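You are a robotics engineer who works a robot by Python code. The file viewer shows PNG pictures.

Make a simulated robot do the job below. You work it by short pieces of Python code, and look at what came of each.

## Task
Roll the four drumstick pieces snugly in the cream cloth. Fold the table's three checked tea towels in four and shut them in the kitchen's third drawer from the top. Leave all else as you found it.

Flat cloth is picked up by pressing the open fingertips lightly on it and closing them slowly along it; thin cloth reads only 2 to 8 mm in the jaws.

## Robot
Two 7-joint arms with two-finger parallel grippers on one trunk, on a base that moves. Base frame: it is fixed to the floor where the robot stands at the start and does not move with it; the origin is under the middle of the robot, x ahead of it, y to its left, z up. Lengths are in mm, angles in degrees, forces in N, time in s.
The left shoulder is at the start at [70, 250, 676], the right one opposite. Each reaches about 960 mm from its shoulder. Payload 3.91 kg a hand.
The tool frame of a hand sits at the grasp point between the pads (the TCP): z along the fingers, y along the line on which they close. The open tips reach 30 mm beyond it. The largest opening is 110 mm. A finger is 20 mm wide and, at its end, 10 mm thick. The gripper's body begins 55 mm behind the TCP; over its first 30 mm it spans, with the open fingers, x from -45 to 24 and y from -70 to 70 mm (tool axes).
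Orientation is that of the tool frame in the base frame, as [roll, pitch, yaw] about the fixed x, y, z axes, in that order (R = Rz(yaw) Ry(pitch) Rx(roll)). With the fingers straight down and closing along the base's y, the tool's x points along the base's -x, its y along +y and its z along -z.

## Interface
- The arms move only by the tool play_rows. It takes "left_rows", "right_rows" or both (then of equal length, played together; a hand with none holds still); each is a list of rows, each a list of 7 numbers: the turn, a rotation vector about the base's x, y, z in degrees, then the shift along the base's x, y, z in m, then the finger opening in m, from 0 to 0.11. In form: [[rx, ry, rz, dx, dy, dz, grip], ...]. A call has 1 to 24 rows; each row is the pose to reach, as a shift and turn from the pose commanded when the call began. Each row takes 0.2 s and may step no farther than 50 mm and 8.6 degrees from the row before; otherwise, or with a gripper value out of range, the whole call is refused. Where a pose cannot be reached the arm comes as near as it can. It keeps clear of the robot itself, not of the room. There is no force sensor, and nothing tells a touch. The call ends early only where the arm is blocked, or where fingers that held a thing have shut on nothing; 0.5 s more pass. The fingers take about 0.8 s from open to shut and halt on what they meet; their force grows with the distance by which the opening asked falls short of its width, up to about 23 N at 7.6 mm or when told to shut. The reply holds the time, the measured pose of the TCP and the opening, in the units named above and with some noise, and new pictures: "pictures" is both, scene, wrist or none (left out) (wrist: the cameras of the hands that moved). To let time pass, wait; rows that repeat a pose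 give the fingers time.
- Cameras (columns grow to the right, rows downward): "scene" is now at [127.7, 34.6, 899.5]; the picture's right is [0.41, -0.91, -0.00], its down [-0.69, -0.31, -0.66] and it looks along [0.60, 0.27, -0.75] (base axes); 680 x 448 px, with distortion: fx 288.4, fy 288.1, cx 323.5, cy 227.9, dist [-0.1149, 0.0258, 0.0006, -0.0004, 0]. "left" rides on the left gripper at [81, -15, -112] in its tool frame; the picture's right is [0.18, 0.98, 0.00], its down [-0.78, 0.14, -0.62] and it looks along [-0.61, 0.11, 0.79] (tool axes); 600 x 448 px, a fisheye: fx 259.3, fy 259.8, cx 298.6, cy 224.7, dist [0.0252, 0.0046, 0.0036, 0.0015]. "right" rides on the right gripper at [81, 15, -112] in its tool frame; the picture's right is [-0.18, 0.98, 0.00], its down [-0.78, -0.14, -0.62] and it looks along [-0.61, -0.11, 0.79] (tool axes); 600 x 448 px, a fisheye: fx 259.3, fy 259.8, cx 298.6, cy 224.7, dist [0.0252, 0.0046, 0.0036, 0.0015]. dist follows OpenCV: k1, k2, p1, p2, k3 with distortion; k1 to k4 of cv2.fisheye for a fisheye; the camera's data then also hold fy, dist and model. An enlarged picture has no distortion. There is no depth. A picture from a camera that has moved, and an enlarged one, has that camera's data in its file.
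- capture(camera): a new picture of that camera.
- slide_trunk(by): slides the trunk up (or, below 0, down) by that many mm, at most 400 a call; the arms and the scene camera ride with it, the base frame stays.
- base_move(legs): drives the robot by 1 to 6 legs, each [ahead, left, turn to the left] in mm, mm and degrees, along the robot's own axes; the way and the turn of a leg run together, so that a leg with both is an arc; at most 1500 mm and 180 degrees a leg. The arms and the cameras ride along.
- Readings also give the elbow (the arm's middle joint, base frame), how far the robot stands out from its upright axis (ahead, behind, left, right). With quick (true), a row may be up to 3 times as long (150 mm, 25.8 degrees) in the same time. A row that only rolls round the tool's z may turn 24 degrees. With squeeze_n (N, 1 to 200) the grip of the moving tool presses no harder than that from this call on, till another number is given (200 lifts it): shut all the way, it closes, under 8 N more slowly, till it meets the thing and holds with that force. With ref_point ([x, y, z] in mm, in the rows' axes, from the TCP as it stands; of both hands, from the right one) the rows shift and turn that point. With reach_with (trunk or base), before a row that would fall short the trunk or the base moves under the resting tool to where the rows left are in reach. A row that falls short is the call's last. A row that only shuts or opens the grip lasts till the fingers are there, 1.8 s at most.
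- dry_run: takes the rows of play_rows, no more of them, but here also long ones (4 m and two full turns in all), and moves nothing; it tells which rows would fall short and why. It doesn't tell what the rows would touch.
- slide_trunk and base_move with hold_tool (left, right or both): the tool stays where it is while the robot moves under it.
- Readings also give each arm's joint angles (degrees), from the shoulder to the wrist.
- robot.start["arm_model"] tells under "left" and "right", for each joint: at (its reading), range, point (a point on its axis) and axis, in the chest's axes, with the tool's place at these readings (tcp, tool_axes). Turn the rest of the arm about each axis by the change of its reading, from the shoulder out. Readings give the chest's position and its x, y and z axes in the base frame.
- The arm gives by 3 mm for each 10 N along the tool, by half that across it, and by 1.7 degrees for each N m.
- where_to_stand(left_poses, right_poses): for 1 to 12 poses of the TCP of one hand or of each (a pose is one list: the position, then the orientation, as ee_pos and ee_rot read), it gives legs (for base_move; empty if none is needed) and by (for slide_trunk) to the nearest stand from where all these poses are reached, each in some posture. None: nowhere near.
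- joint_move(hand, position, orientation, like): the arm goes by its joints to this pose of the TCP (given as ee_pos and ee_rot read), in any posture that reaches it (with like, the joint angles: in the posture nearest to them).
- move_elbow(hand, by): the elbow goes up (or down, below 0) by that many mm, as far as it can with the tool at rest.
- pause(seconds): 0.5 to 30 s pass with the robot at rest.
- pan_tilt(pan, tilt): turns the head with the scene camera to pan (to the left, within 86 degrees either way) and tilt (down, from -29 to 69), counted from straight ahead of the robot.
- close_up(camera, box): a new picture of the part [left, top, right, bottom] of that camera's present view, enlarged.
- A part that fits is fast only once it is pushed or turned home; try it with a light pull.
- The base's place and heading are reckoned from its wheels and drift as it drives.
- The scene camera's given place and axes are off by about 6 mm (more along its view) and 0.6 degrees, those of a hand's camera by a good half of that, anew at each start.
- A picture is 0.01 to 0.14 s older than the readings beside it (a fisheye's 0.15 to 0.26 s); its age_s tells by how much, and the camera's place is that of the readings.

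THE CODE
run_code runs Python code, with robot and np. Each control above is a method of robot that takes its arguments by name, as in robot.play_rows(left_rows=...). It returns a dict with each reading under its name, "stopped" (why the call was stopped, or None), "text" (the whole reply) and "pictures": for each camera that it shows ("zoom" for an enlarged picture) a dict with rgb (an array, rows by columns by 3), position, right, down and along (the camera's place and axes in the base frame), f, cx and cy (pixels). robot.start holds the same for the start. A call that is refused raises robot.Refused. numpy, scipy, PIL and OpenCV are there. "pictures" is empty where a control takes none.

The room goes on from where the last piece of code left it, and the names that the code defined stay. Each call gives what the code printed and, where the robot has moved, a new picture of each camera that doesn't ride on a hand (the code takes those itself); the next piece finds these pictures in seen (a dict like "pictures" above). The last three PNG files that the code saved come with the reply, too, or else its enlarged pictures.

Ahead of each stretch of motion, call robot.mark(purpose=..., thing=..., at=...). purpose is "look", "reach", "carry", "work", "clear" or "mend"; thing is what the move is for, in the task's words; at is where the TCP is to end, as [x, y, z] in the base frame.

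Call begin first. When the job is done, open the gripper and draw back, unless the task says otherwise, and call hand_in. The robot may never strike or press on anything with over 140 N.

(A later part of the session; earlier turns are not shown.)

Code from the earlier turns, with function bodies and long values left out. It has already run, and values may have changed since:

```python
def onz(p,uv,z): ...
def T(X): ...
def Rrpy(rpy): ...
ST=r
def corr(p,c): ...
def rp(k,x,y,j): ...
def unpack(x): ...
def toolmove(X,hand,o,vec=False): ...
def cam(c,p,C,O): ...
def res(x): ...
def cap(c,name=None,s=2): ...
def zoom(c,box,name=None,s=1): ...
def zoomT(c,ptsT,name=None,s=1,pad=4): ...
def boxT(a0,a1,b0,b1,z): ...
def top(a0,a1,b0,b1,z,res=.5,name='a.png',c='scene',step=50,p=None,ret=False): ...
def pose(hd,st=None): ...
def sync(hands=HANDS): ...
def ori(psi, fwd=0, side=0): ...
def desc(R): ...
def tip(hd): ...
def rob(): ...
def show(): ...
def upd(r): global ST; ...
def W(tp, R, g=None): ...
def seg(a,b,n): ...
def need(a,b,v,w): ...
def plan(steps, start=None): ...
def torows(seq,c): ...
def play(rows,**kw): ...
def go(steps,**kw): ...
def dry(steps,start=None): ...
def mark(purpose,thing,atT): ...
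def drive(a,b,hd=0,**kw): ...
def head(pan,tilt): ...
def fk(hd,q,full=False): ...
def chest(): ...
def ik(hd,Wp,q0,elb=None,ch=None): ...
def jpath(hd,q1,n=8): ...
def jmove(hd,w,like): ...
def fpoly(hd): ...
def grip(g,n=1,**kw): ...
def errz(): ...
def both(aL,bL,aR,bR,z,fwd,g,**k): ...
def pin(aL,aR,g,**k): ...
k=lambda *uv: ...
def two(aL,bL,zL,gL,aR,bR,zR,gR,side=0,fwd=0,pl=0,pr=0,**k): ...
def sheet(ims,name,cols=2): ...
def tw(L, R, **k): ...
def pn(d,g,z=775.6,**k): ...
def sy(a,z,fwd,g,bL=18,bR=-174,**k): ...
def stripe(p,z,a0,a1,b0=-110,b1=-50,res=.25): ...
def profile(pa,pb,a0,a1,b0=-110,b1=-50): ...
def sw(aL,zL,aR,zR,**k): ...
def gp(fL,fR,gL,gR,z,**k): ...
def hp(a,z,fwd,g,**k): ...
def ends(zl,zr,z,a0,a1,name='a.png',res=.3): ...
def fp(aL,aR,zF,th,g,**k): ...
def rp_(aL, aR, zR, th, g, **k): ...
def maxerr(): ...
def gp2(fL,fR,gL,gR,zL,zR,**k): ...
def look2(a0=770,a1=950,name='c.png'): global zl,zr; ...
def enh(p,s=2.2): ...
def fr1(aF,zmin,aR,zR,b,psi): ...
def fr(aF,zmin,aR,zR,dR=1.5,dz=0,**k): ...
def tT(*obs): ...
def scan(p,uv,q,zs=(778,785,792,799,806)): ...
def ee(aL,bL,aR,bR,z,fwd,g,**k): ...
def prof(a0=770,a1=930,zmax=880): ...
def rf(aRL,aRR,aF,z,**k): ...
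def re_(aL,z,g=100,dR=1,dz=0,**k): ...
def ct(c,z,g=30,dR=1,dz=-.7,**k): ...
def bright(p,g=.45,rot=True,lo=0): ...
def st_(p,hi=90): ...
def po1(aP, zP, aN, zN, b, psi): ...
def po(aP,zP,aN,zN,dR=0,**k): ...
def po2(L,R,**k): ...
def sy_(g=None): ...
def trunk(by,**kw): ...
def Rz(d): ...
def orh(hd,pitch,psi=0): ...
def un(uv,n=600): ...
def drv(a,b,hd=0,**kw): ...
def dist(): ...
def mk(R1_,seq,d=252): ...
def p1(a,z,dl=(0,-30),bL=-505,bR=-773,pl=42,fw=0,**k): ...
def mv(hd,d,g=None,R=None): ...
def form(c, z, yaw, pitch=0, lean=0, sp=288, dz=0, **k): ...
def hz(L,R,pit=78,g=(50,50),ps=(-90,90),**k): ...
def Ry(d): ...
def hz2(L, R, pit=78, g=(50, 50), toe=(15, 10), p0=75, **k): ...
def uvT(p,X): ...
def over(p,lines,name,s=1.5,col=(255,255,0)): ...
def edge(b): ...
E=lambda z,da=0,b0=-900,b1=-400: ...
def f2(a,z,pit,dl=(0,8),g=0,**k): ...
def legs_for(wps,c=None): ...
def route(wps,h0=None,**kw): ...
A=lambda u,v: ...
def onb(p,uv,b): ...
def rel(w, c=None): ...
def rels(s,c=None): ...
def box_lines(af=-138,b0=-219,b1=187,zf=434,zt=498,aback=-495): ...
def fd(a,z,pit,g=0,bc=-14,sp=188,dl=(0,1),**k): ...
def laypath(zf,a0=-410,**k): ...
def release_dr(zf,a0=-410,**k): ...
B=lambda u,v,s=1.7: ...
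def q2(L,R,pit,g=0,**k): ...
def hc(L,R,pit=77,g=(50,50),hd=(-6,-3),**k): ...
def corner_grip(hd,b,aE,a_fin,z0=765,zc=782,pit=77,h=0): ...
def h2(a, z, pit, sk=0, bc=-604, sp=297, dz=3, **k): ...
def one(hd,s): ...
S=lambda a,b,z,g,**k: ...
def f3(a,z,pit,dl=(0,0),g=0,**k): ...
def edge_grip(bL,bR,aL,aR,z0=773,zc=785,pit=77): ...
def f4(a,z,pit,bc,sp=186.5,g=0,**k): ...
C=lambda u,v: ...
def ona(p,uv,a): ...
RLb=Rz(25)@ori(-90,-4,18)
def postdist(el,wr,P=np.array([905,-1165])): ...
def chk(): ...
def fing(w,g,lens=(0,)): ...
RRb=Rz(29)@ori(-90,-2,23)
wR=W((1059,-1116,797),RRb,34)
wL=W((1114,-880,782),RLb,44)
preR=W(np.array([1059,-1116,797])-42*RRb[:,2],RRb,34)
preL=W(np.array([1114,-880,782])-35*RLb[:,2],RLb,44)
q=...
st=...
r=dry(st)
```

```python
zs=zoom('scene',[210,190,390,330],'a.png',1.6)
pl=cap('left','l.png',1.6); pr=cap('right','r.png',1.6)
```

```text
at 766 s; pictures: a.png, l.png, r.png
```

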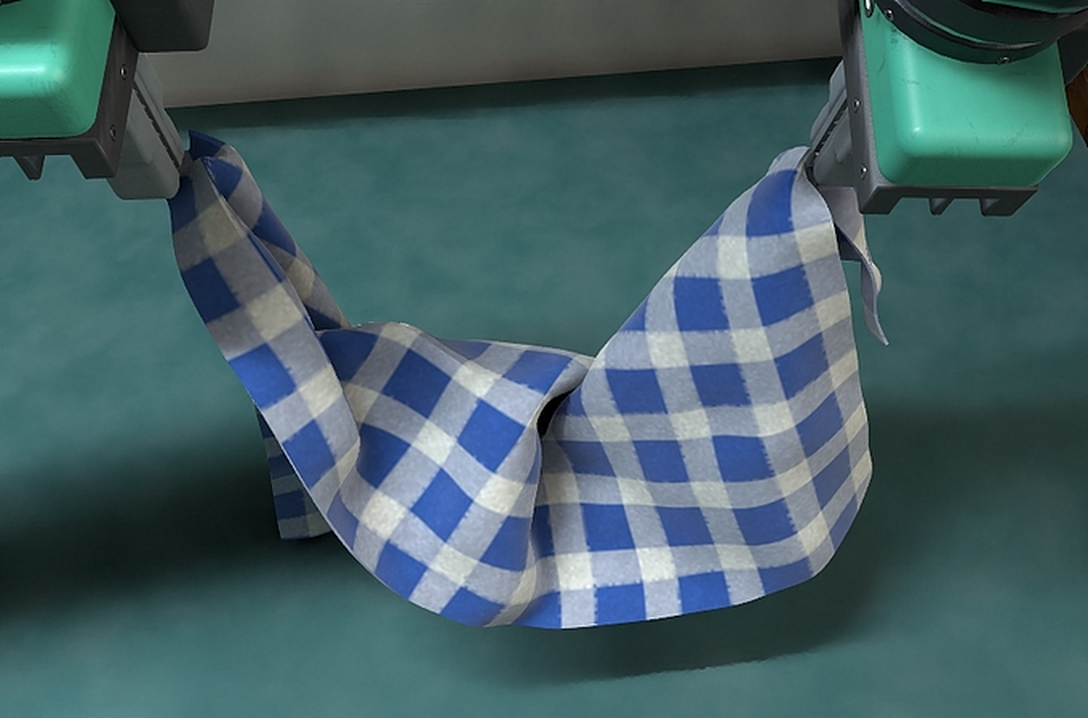

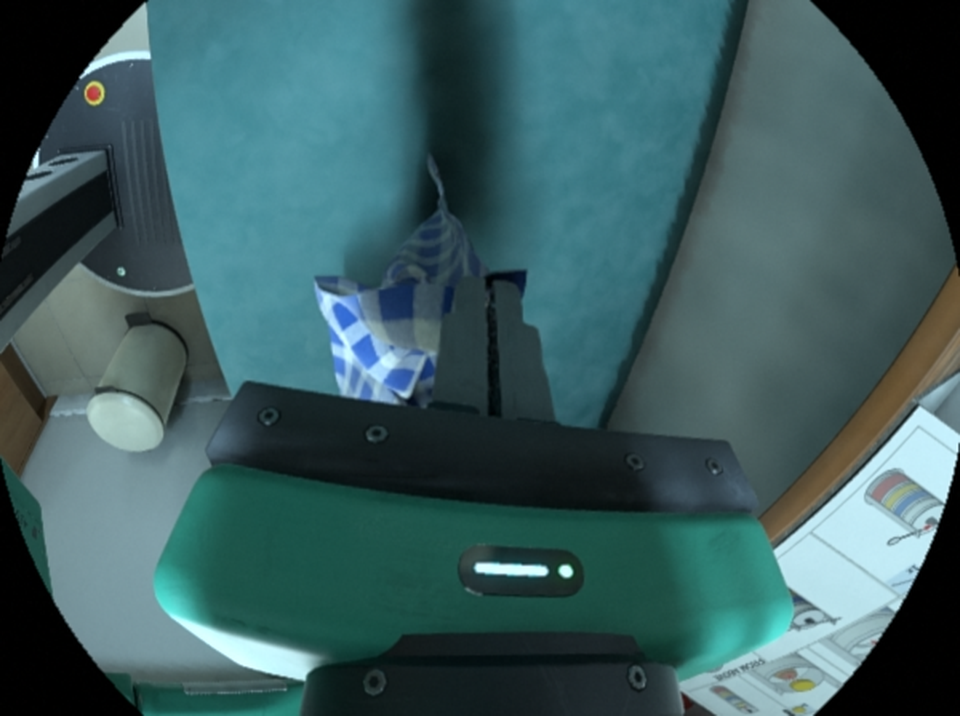

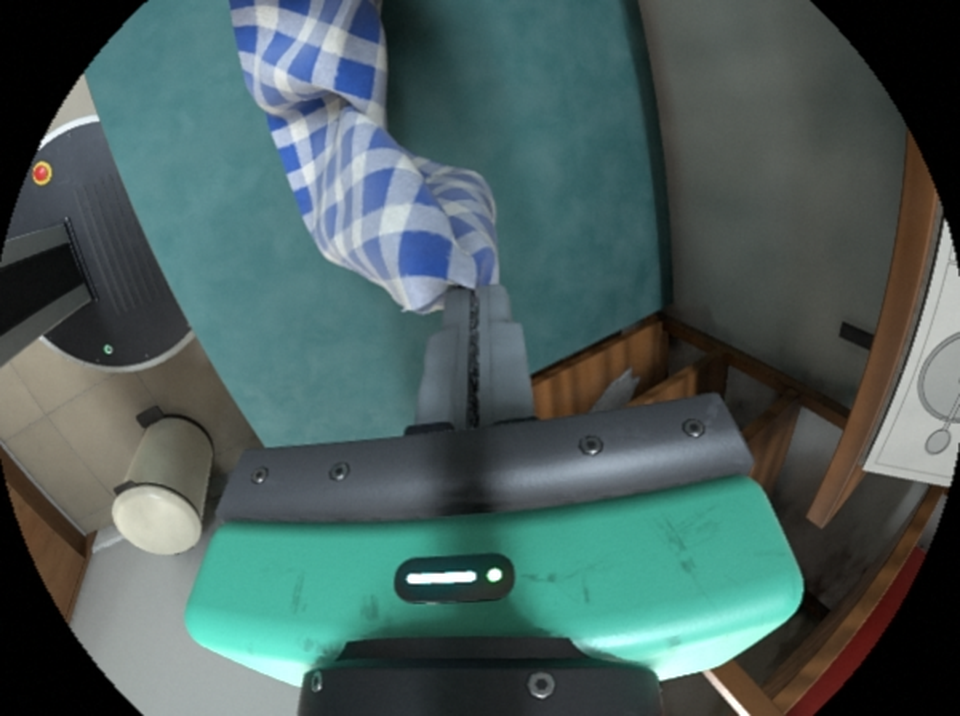

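```python
mark('carry','blue checked tea towel',(700,-420,1150))
st=[dict(left=W((870,-575,1050),Rz(-7)@ori(-90,-12,8),0),right=W((820,-965,1050),Rz(-7)@ori(-45,-18,-10),0),v=20,w=8.4)]
r=dry(st)
if 'every row' in r['text']:
    go(st); trunk(70); route([(172,-650,0)]); show()
    zs=zoom('scene',[160,190,480,380],'a.png',1.7); pl=cap('left','l.png',1.5); pr=cap('right','r.png',1.5)
```

```text
6 rows; every row is in reach
left tip [ 683.8 -384.5 1120.1] ori [270.4 -12.1   7.9] open 1.6 err [0. 0. 0.] q [ 85  61 -66 122  91 -95 -30] elb [ 447.  -56. 1221.]
right tip [ 686.1 -777.1 1120.7] ori [315.5 -18.  -10.2] open 1.6 err [0. 0. 0.] q [ 83  43 -64 125  81 -96 121] elb [  545. -1157.  1201.]
t 771.2 rob [ 166.4 -646.6    0.2] chest z 1231.2 stopped None
at 773 s; pictures: scene, a.png, l.png, r.png
```

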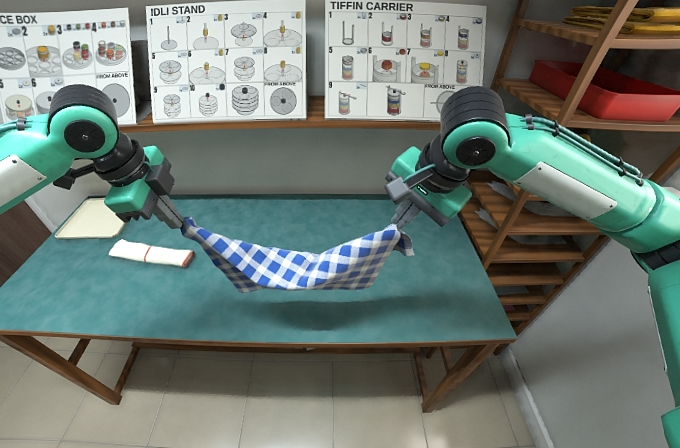

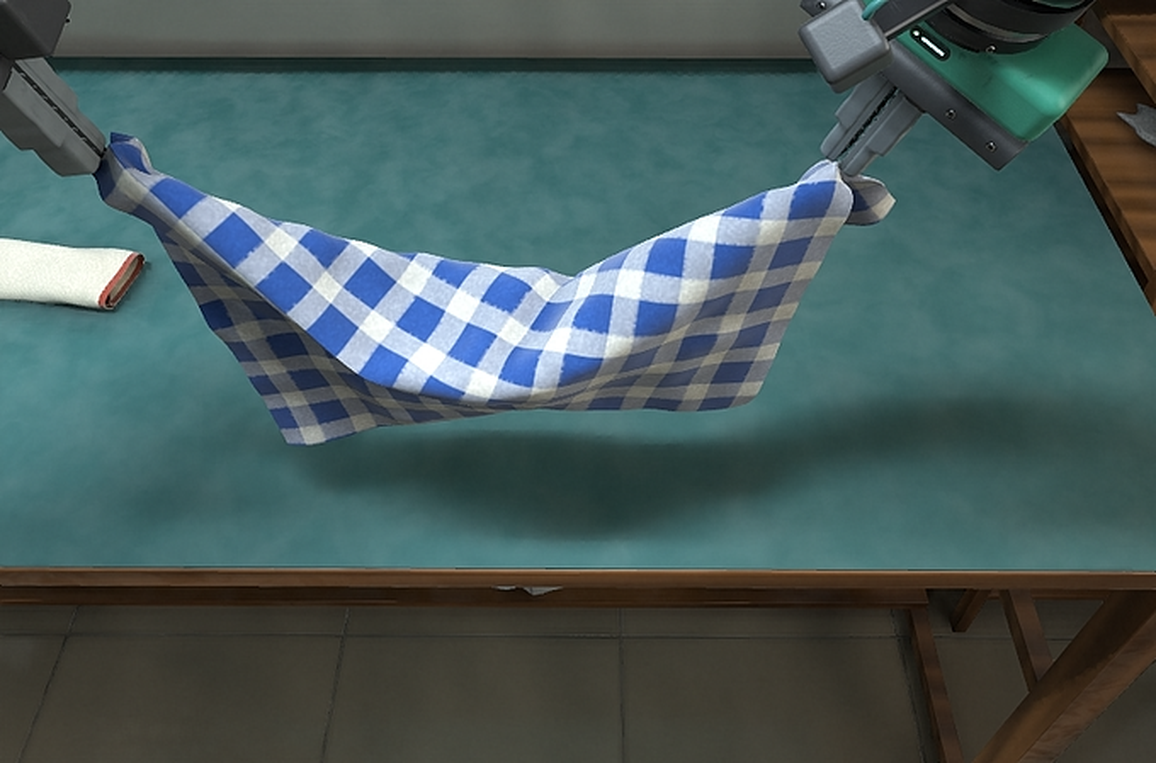

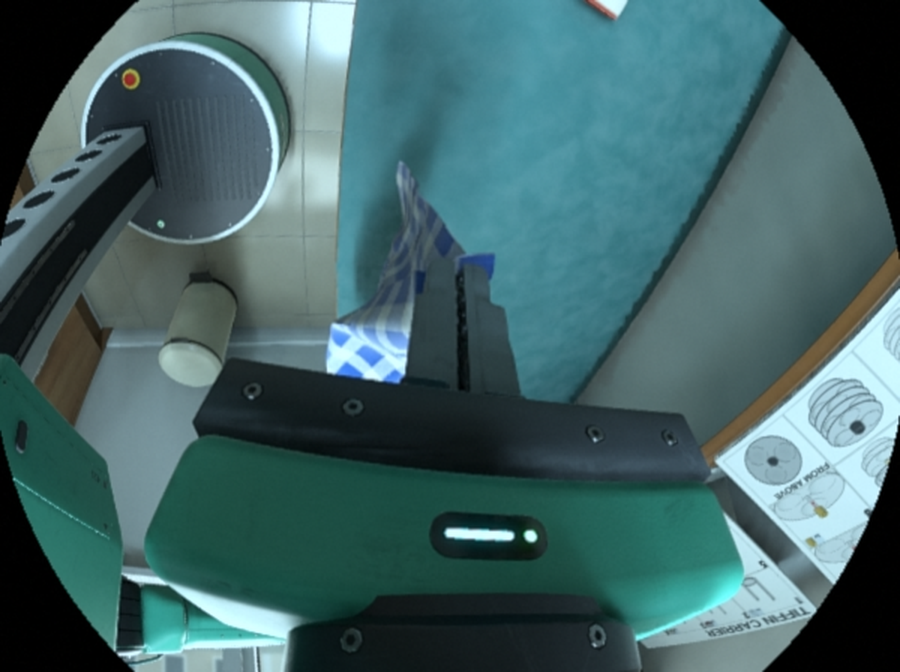

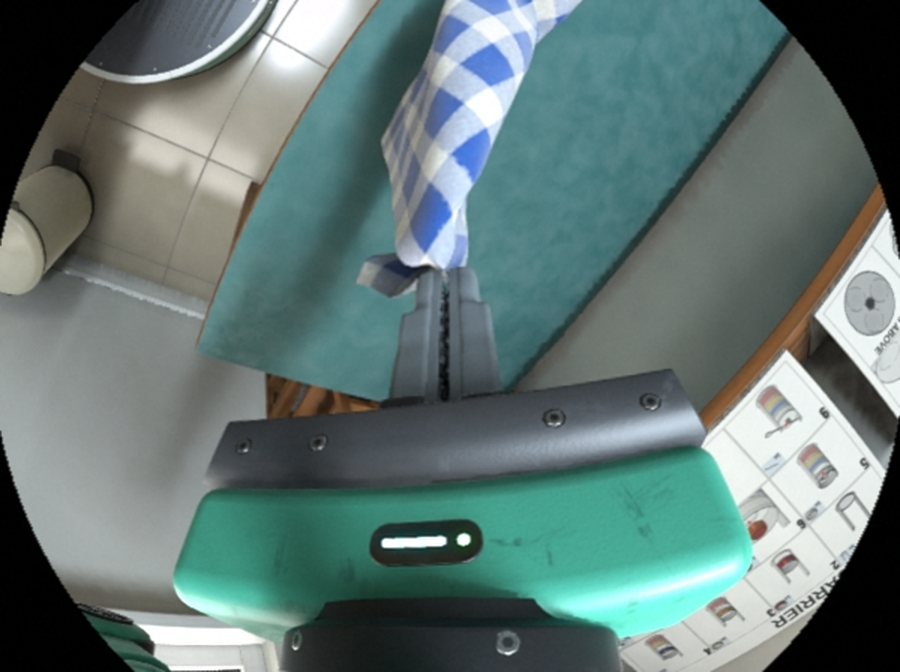

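```python
print(tT((zs,B(286,443,1.7)),(pl,A(401,162))))
st=[dict(left=W((602,-430,1085),ori(-90,-3,5),0),right=W((598,-850,1150),ori(-10,-5,-14),0),v=25,w=8.4),
    dict(left=W((604,-472,945),ori(-90,-5,0),0),right=W((596,-866,1178),ori(10,-3,-18),0),v=25,w=8.4)]
r=dry(st)
if 'every row' in r['text']:
    mark('work','blue checked tea towel',(600,-472,975))
    go(st); show()
    zs=zoom('scene',[200,200,520,430],'a.png',1.7); pl=cap('left','l.png',1.5); pr=cap('right','r.png',1.5)
```

```text
(array([ 687.7, -434.7,  852.8]), [5.7, 5.7])
11 rows; every row is in reach
left tip [ 604.6 -471.4  945.6] ori [269.9  -4.9   0.1] open 1.6 err [0.7 0.6 0.6] q [ 72  49 -81 131  72 -93 -10] elb [ 503. -109. 1146.]
right tip [ 595.2 -866.7 1178. ] ori [ 10.1  -2.9 -18. ] open 1.6 err [-0.7 -0.6  0. ] q [  81   59  -50  128  110 -100   62] elb [  458. -1234.  1210.]
t 778.5 rob [ 166.6 -646.7    0.2] chest z 1231.3 stopped None
at 780 s; pictures: scene, a.png, l.png, r.png
```

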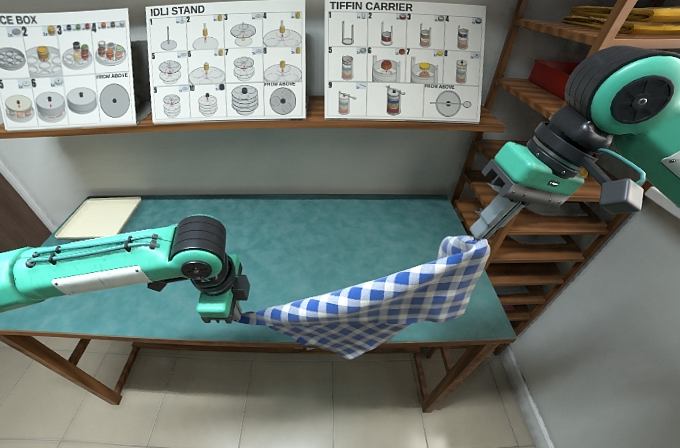

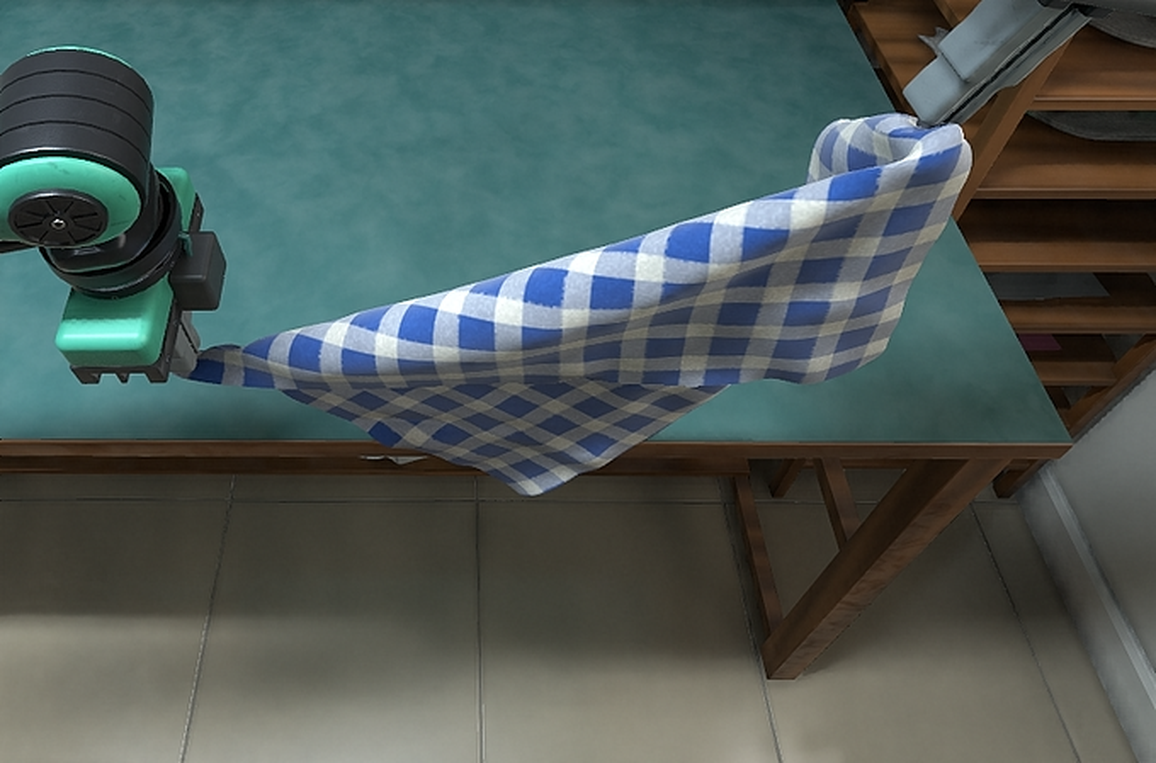

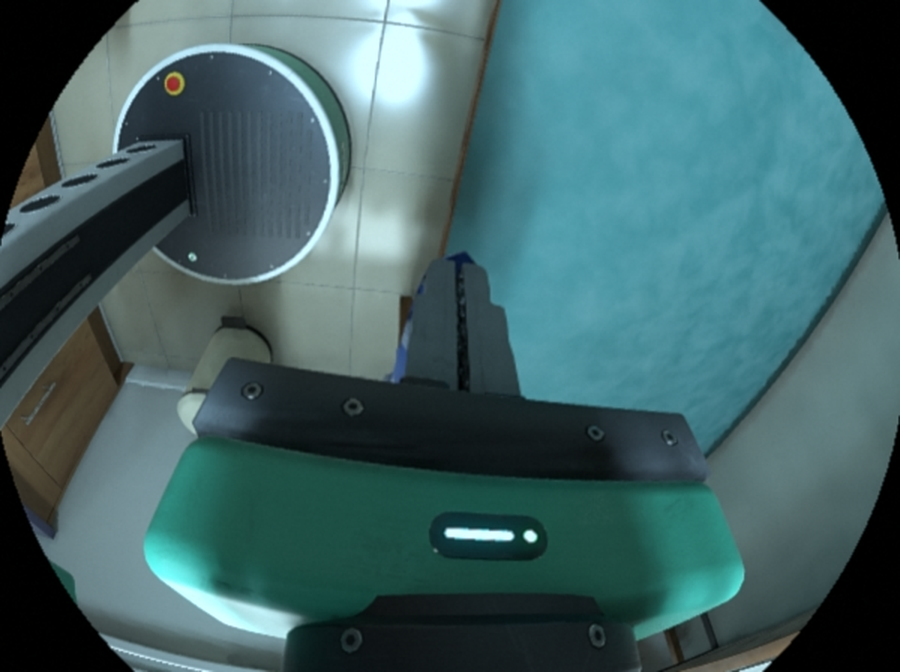

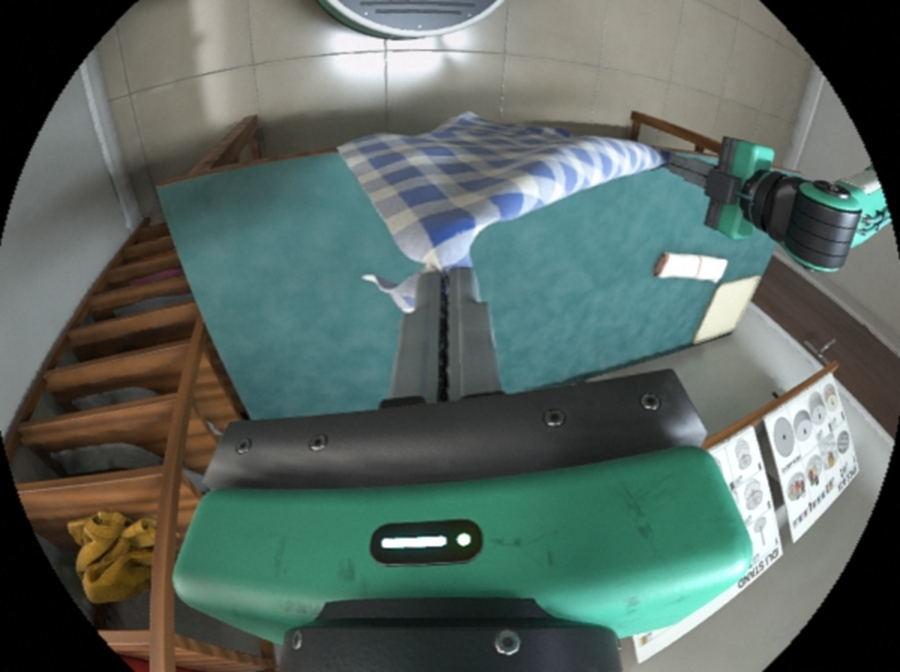

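```python
K,e=tT((zs,B(533,496,1.7)),(pr,A(470,112))); print(K,e,np.linalg.norm(K-tip('left')),np.linalg.norm(K-tip('right')))
for a in (580,595,610): print(a,ona(zs,[B(533,496,1.7)],a).round())
print('edge',T(onz(zs,[B(200,439,1.7),B(900,443,1.7)],777)).round(1))
```

```text
[ 582.3 -708.3  779.8] [0.3, 0.3] 290.0099292998236 428.72628371505186
580 [[ 580. -708.  785.]]
595 [[ 595. -712.  747.]]
610 [[ 610. -715.  709.]]
edge [[  628.5  -445.4   777. ]
 [  623.3 -1004.9   777. ]]
at 780 s; pictures: none, as the robot has not moved
```

```python
def xa(L,R,pit,psi,side,**k): return dict(left=W((626+L[0],-473,777+L[1]),ori(-90,-pit,0),0),right=W((626+R[0],-865,777+R[1]),ori(psi,-pit,side),0),**k)
arc=[xa((-15,146),(-20,379),5,15,-16,v=20),xa((35,141),(55,373),7,25,-12,v=28),xa((66,126),(102,356),10,32,-8,v=28),xa((85,108),(127,337),13,38,-5,v=28),xa((120,56),(170,281),20,50,0,v=30),xa((141,22),(260,190),27,62,0,v=32),xa((143,20),(328,104),33,72,0,v=32),xa((143,20),(368,28),38,80,0,v=26)]
r=dry(arc)
if 'every row' in r['text']:
    mark('work','blue checked tea towel',(750,-473,820))
    go(arc); show()
    pz=top(540,1060,-980,-400,778,res=.6,name='a.png')
    ph=top(560,720,-830,-580,778,res=.3,name='b.png')
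```

```text
24 rows; every row is in reach
left tip [ 769.  -472.4  796.5] ori [270.  -37.8  -0.1] open 1.6 err [ 0.1  0.6 -0.4] q [ 57  43 -91 110  20 -68  -7] elb [ 497. -140. 1065.]
right tip [ 993.2 -865.3  804.4] ori [ 79.9 -37.8  -0.2] open 1.6 err [-0.7 -0.4 -0.5] q [ 63  29 -82  68  40 -49 -27] elb [  563. -1076.  1074.]
t 785.5 rob [ 166.6 -646.7    0.2] chest z 1231.0 stopped None
at 786 s; pictures: scene, a.png, b.png
```

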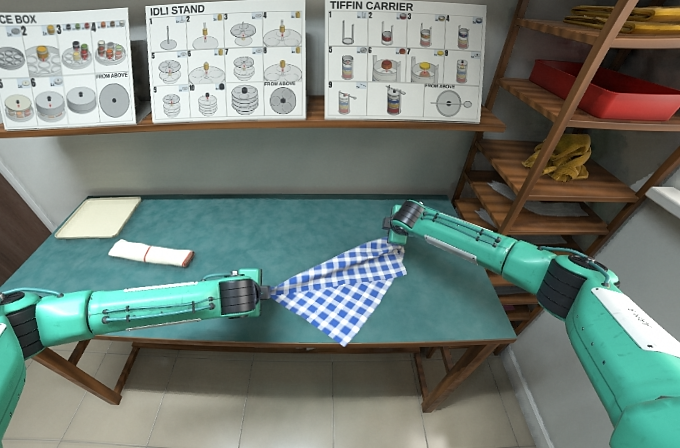

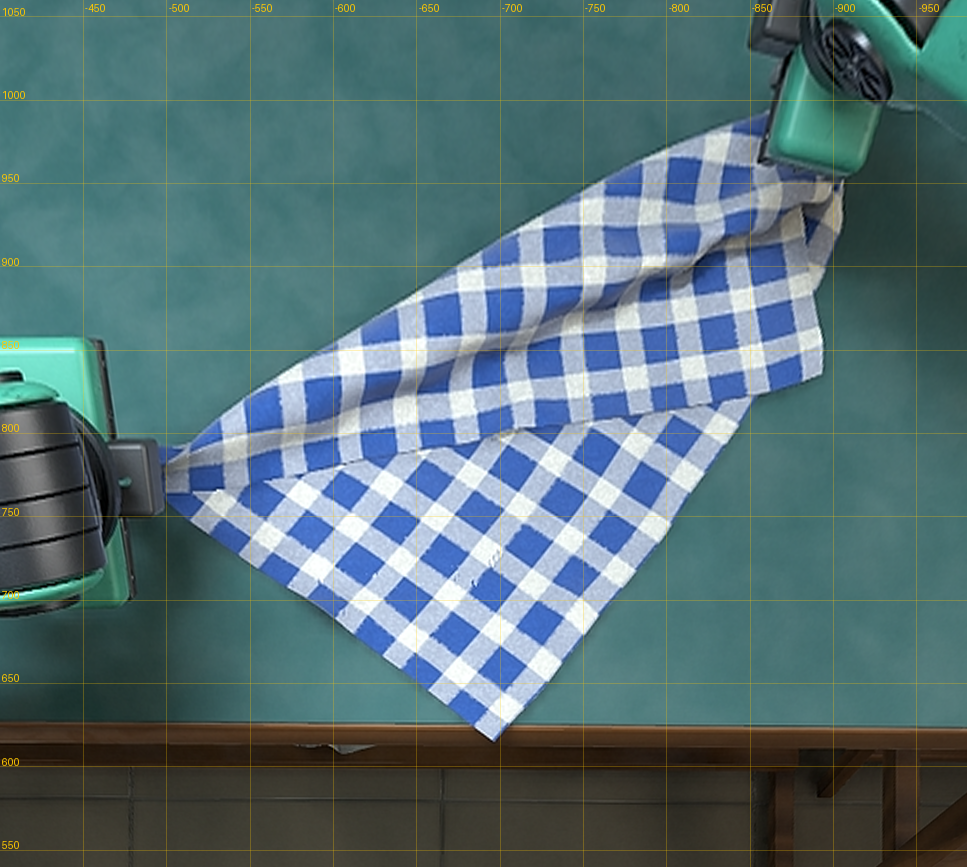

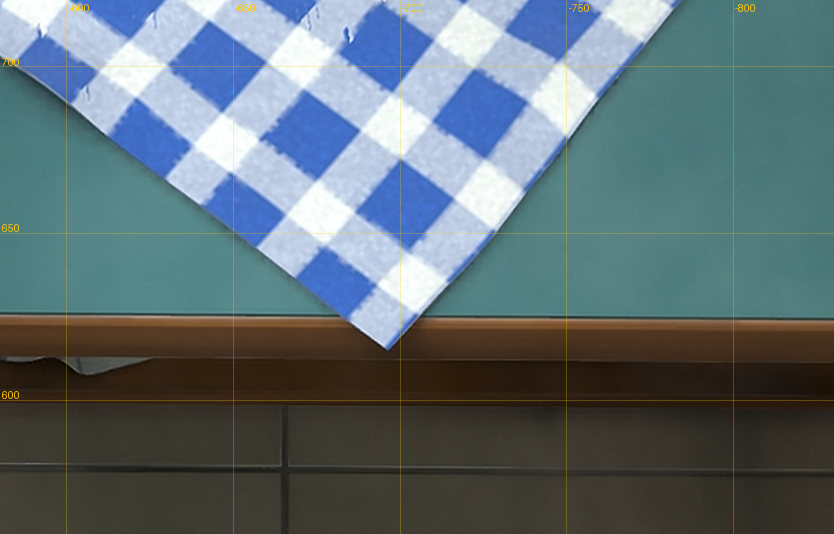

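```python
for hd_,pit in ((-20,75),(-12,75),(-5,75),(-20,62),(-28,55)):
    st=[hc(None,(975,-885,850),40,34,(0,0),v=30),hc(None,(760,-790,880),55,40,(0,0),v=48),hc(None,(610,-715,830),65,36,(0,hd_*.6),v=45),hc(None,(590,-692,786),pit,30,(0,hd_),v=30),hc(None,(622,-697,780),pit,24,(0,hd_),v=30),hc(None,(600,-697,780),pit,24,(0,hd_),v=30)]
    print(hd_,pit); r=dry(st)
```

```text
-20 75
18 rows; every row is in reach
-12 75
17 rows; every row is in reach
-5 75
17 rows; every row is in reach
-20 62
18 rows; every row is in reach
-28 55
18 rows; every row is in reach
at 786 s; pictures: scene
```

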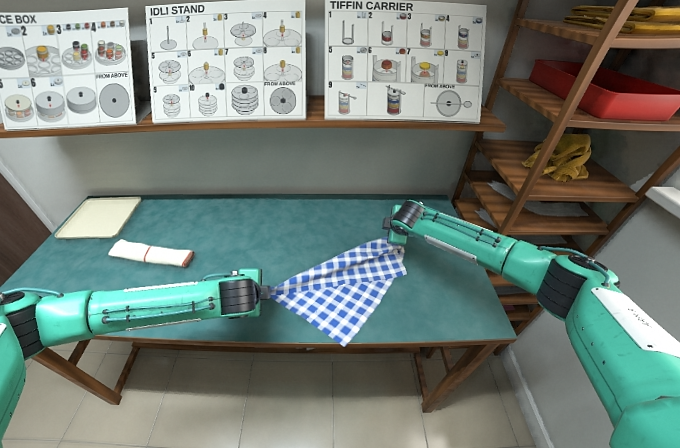

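```python
st=[hc(None,(975,-885,850),40,34,(0,0),v=30),hc(None,(760,-790,880),55,40,(0,0),v=48),hc(None,(612,-715,830),66,34,(0,-3),v=45),hc(None,(596,-694,784),76,26,(0,-5),v=30)]
r=dry(st)
if 'every row' in r['text']:
    mark('reach','blue checked tea towel',(567,-692,791))
    grip(dict(right=24)); print(ST['right_opening'])
    if ST['right_opening']>18: go(st); show()
    ph=top(560,720,-830,-580,778,res=.3,name='b.png')
    zr=zoom('right',[230,60,370,240]); over(zr,[E(777,-5.5),E(753,-5.5)],'r.png',1.3)
```

```text
14 rows; every row is in reach
23.6
left tip [ 769.1 -472.1  796.6] ori [270.  -37.8  -0.1] open 1.6 err [ 0.2  0.9 -0.3] q [ 57  43 -91 110  20 -68  -7] elb [ 497. -140. 1066.]
right tip [ 594.8 -693.6  784.5] ori [ 89.  -76.1   4.8] open 25.6 err [-1.2  0.3  0.4] q [  30   23 -102  110  -49 -101   10] elb [  425. -1037.   904.]
t 789.6 rob [ 166.6 -646.7    0.2] chest z 1231.1 stopped None
at 790 s; pictures: scene, b.png, r.png
```

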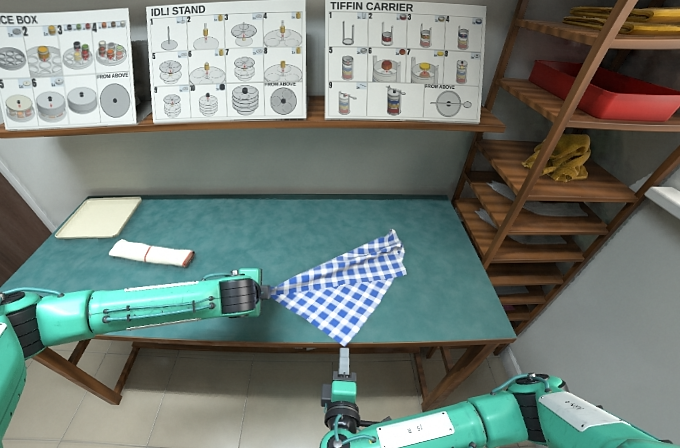

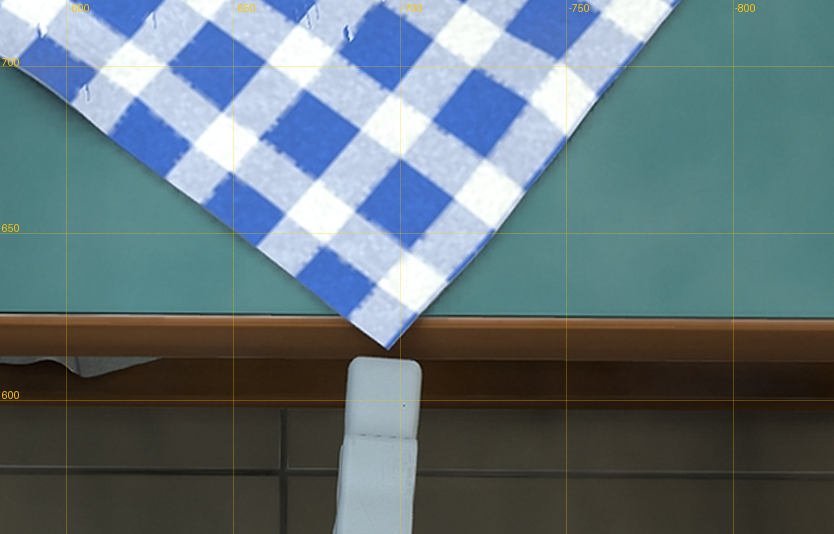

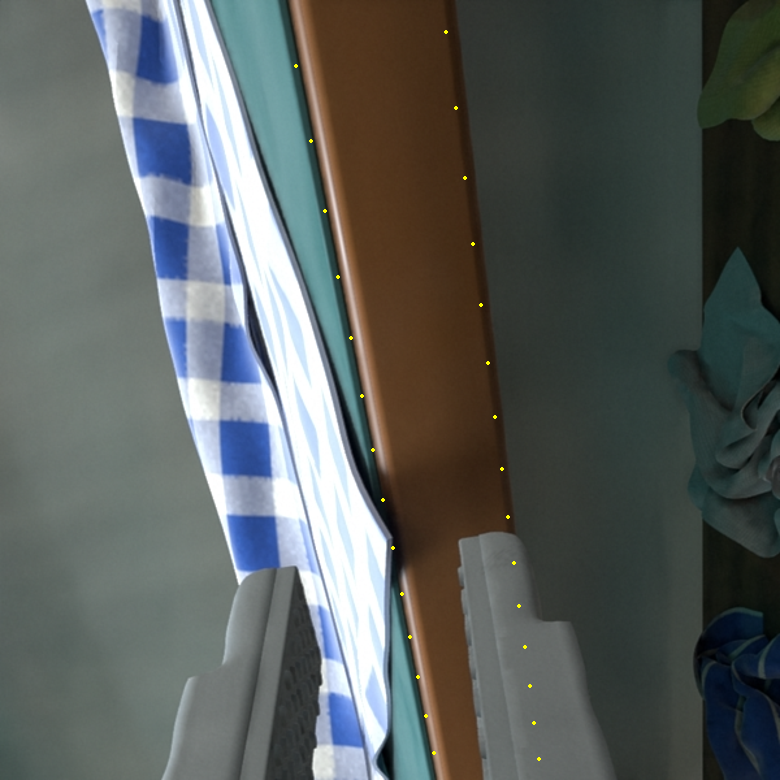

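```python
print(tT((ph_ if False else zoomT('scene',boxT(560,720,-830,-580,778)),(0,0)),(zr,B(391,539,1.3))) if False else '')
pz=zoomT('scene',boxT(560,720,-830,-580,778)); K,e=tT((pz,uvT(pz,(615,-696.5,778))),(zr,B(391,539,1.3))); print(K,e)
S=lambda a,b,z,g,h=-5,pit=76,**k: dict(right=W((a,b,z),orh(h,pit,90),g),**k)
go([S(624.5,K[1]+1,781,18,v=15),S(623.5,K[1]+1,780.5,0,n=3)]); show()
zr=zoom('right',[210,100,380,280],'r.png')
if ST['right_opening']>1:
    mark('work','blue checked tea towel',(575,-693,788))
    go([dict(left=mv('left',(-19,0,0)),right=mv('right',(-19,0,0)),v=10)]); show()
ph=top(560,720,-830,-580,778,res=.3,name='b.png')
```

```text
[ 614.6 -696.3  778.6] [0.1, 0.1]
left tip [ 769.  -472.1  796.7] ori [270.  -37.8  -0.1] open 1.6 err [ 0.   0.8 -0.2] q [ 57  43 -91 110  20 -68  -7] elb [ 497. -140. 1066.]
right tip [ 623.6 -694.9  781. ] ori [ 88.8 -75.8   4.8] open 1.8 err [0.1 0.3 0.5] q [ 31  24 -99 108 -47 -98  11] elb [  432. -1040.   909.]
t 791.2 rob [ 166.6 -646.7    0.2] chest z 1231.1 stopped None
left tip [ 750.2 -471.8  796.7] ori [270.  -37.8  -0.1] open 1.6 err [ 0.3  1.2 -0.2] q [ 56  44 -91 113  18 -70  -6] elb [ 490. -135. 1063.]
right tip [ 603.9 -695.2  780.2] ori [ 88.8 -75.7   4.8] open 1.6 err [-0.6  0.1 -0.2] q [  30   23 -101  110  -48 -100   11] elb [  427. -1039.   906.]
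t 792.1 rob [ 166.6 -646.7    0.2] chest z 1230.9 stopped None
at 792 s; pictures: scene, r.png, b.png
```

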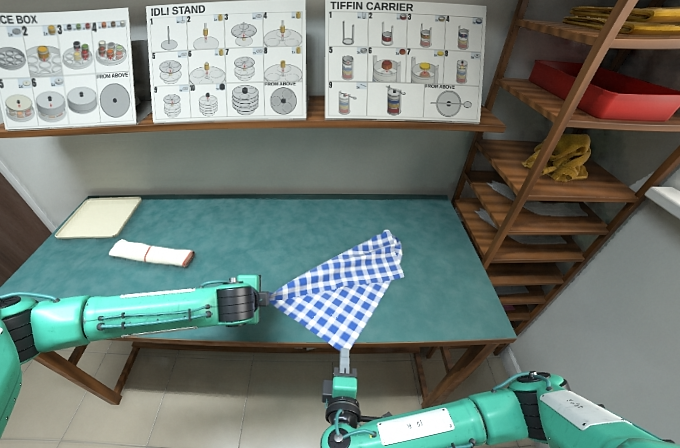

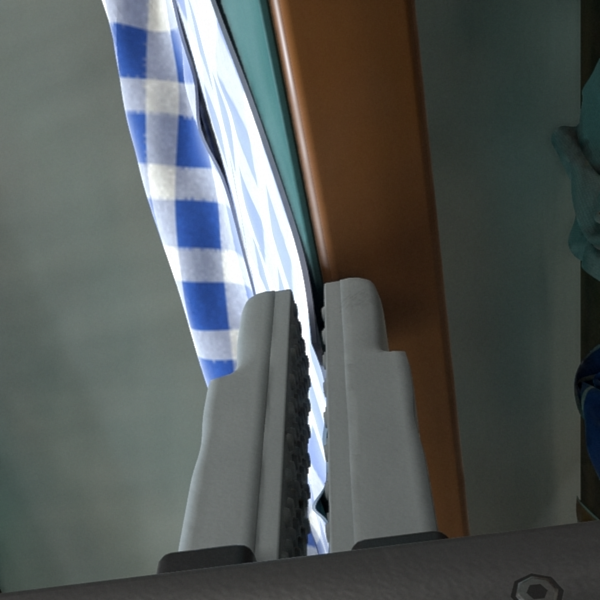

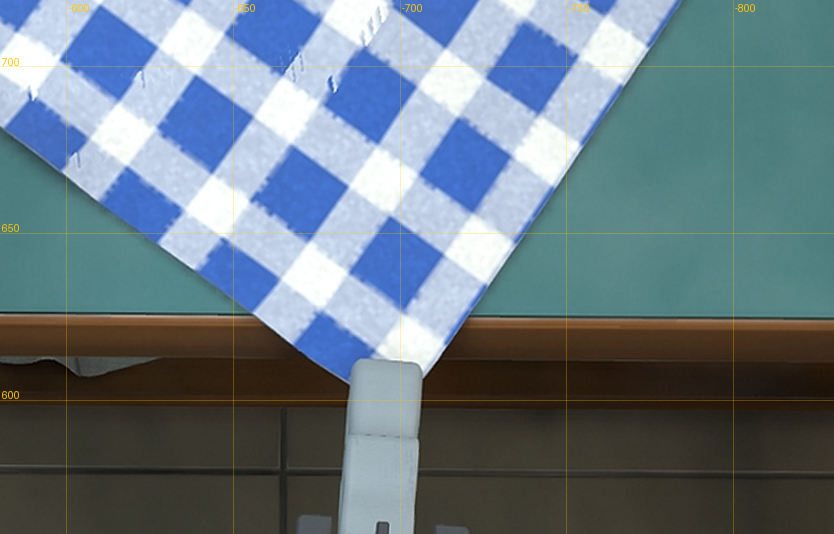

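```python
mark('reach','blue checked tea towel',(588,-690,790))
st=[S(616,-701,783,20,h=-22,pit=74,v=8),S(615,-701,781.5,0,h=-22,pit=74,n=3)]
r=dry(st)
if 'every row' in r['text']:
    grip(dict(right=16)); go(st); show()
    zr=zoom('right',[210,100,380,280],'r.png'); ph=top(560,720,-830,-580,778,res=.3,name='b.png')
```

```text
6 rows; every row is in reach
left tip [ 750.2 -471.6  797.1] ori [270.  -37.8  -0.1] open 1.6 err [0.3 1.3 0.2] q [ 56  44 -91 113  18 -70  -6] elb [ 490. -135. 1063.]
right tip [ 614.3 -700.8  781.9] ori [ 83.6 -72.7  21.1] open 2.0 err [-0.7  0.2  0.4] q [  16   16  -81  104  -55 -103    3] elb [ 354. -987.  858.]
t 795.2 rob [ 166.6 -646.7    0.2] chest z 1231.7 stopped None
at 795 s; pictures: scene, r.png, b.png
```

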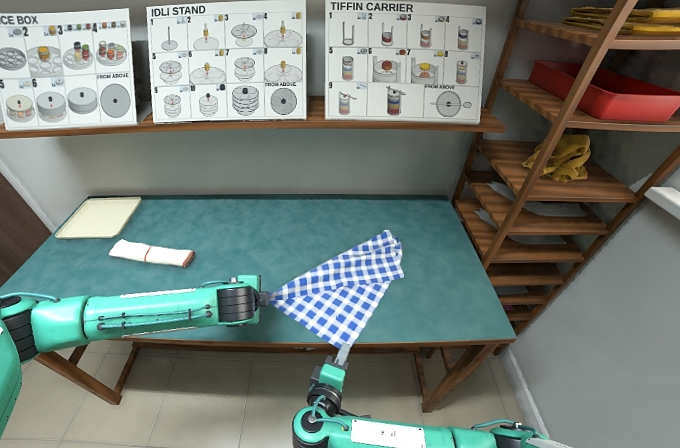

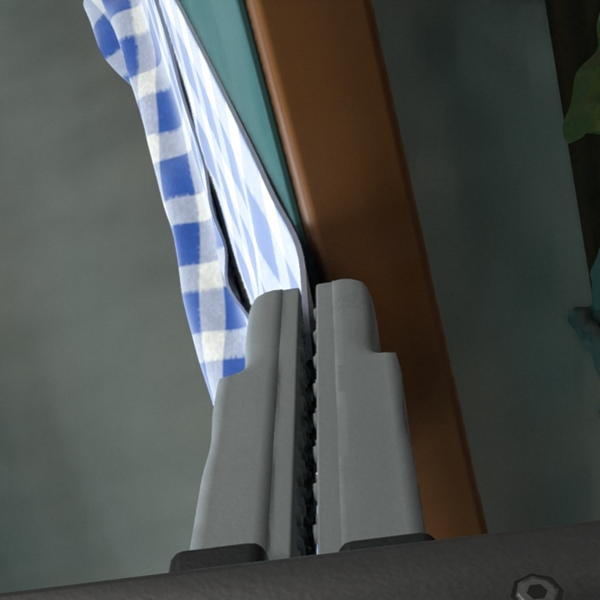

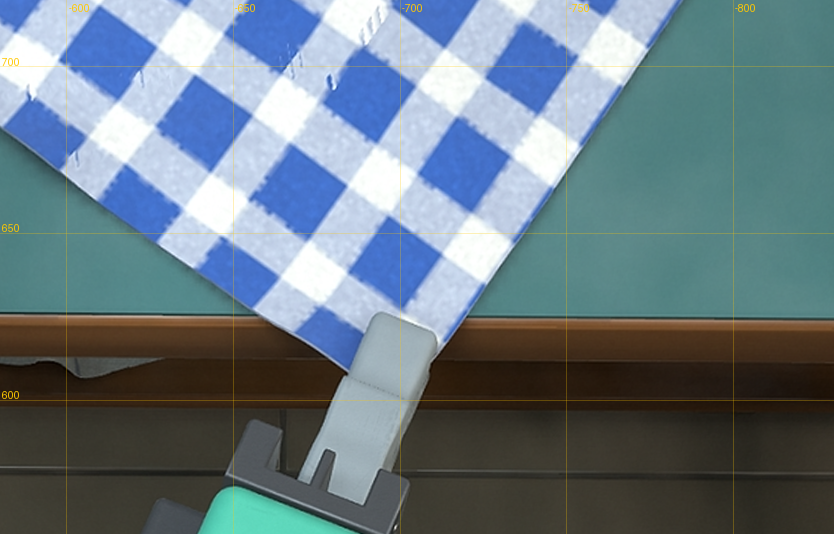

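```python
def lr(L,R,pl_,pr_,hr=0,toe=(0,0),**k): return dict(left=W(L,ori(-90,-pl_,toe[0]),0),right=W(R,Rz(hr)@ori(90,-pr_,-toe[1]),0),**k)
st=[lr((745,-465,850),(637,-707,845),33,56,-12,v=30,w=8.4),lr((735,-462,955),(675,-720,950),24,32,-3,(3,3),w=8.4),lr((740,-472,1055),(722,-737,1055),14,15,0,(6,8),w=8.4),lr((745,-484,1130),(745,-750,1130),10,10,0,(8,10),w=8.4)]
r=dry(st)
if 'every row' in r['text']:
    mark('carry','blue checked tea towel',(740,-480,1290))
    go(st); show(); trunk(130); show()
    zs=zoom('scene',[200,170,440,360],'a.png',1.6); pl=cap('left','l.png',1.5); pr=cap('right','r.png',1.5)
```

```text
12 rows; every row is in reach
left tip [ 745.5 -483.8 1129.6] ori [270.2  -9.9   8. ] open 1.6 err [ 0.5  0.2 -0.4] q [ 88  43 -70 109  89 -97 -25] elb [ 545. -139. 1230.]
right tip [ 743.8 -750.9 1129.8] ori [ 89.9  -9.9 -10. ] open 2.0 err [-1.1 -0.9 -0.2] q [  74   29  -51  108   78 -111  -22] elb [  588. -1078.  1143.]
t 798.7 rob [ 166.6 -646.7    0.2] chest z 1230.9 stopped None
left tip [ 745.9 -483.5 1259.1] ori [270.2  -9.9   8. ] open 1.6 err [0. 0. 0.] q [ 88  43 -70 109  89 -97 -25] elb [ 545. -139. 1359.]
right tip [ 744.4 -750.6 1258.9] ori [ 89.9  -9.8 -10. ] open 2.0 err [0. 0. 0.] q [  74   29  -51  108   78 -111  -22] elb [  588. -1078.  1273.]
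t 800.9 rob [ 166.5 -646.7    0.2] chest z 1360.5 stopped None
at 802 s; pictures: scene, a.png, l.png, r.png
```

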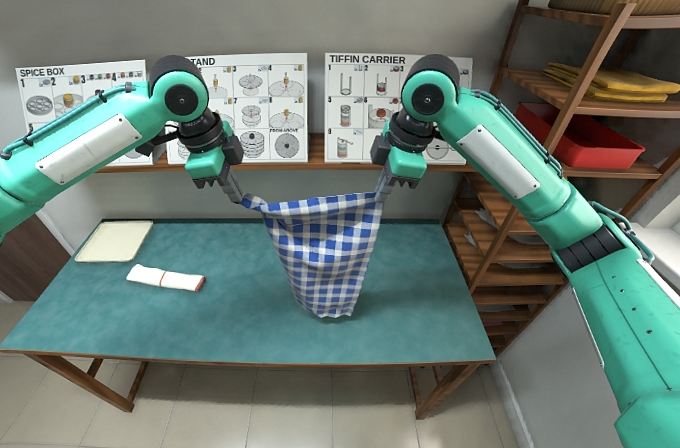

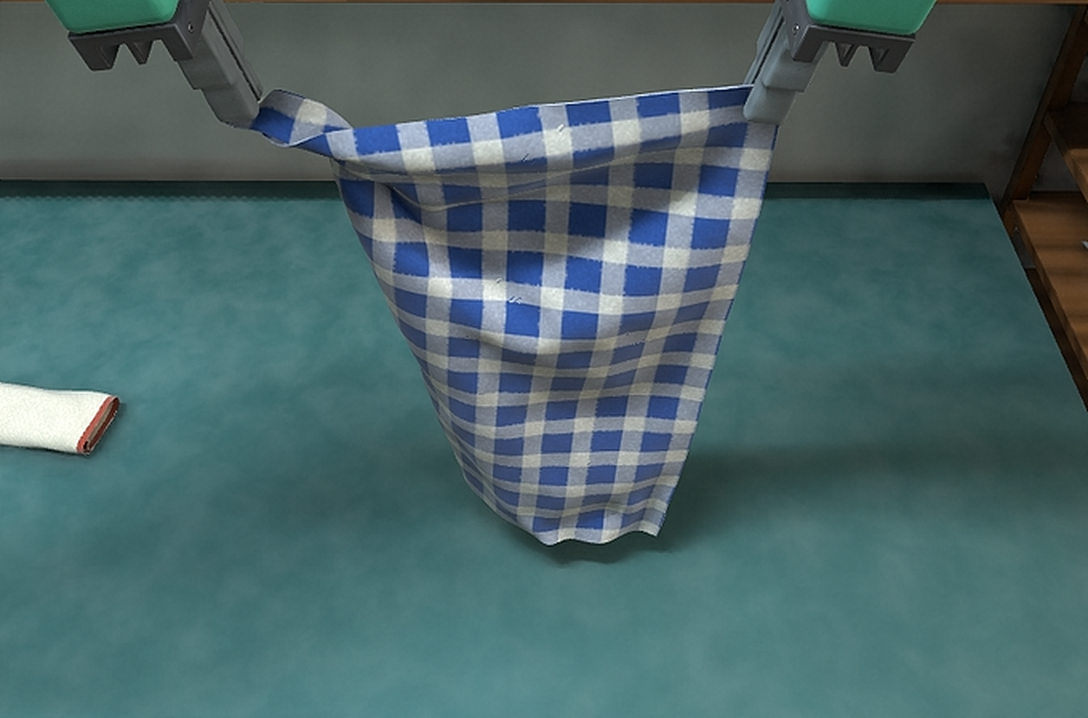

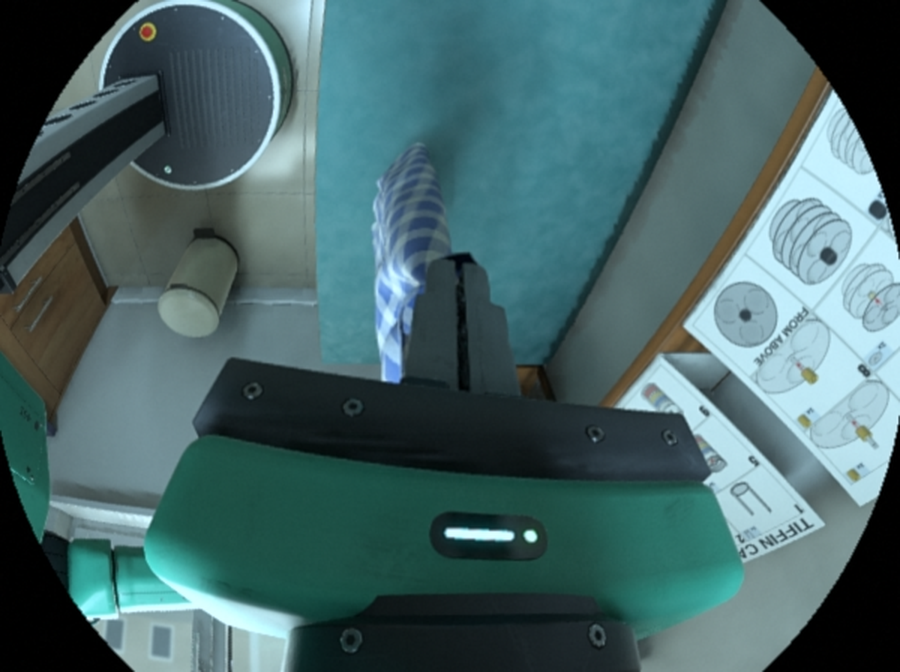

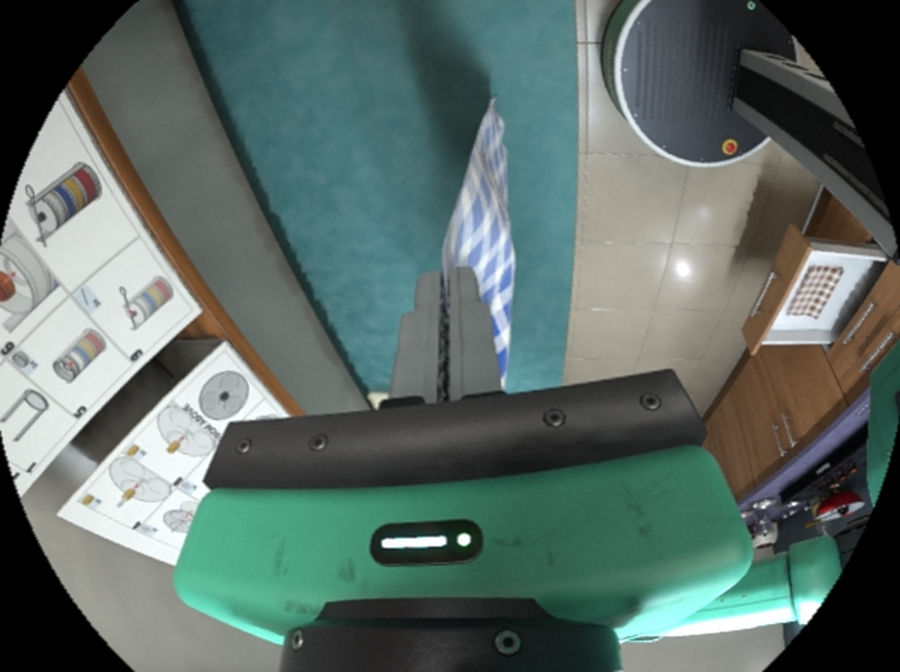

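```python
z1=zoom('scene',[225,175,305,245],'a.png',1.5)
z2=zoom('left',[220,80,360,260],'l.png',1.5)
```

```text
at 804 s; pictures: a.png, l.png
```

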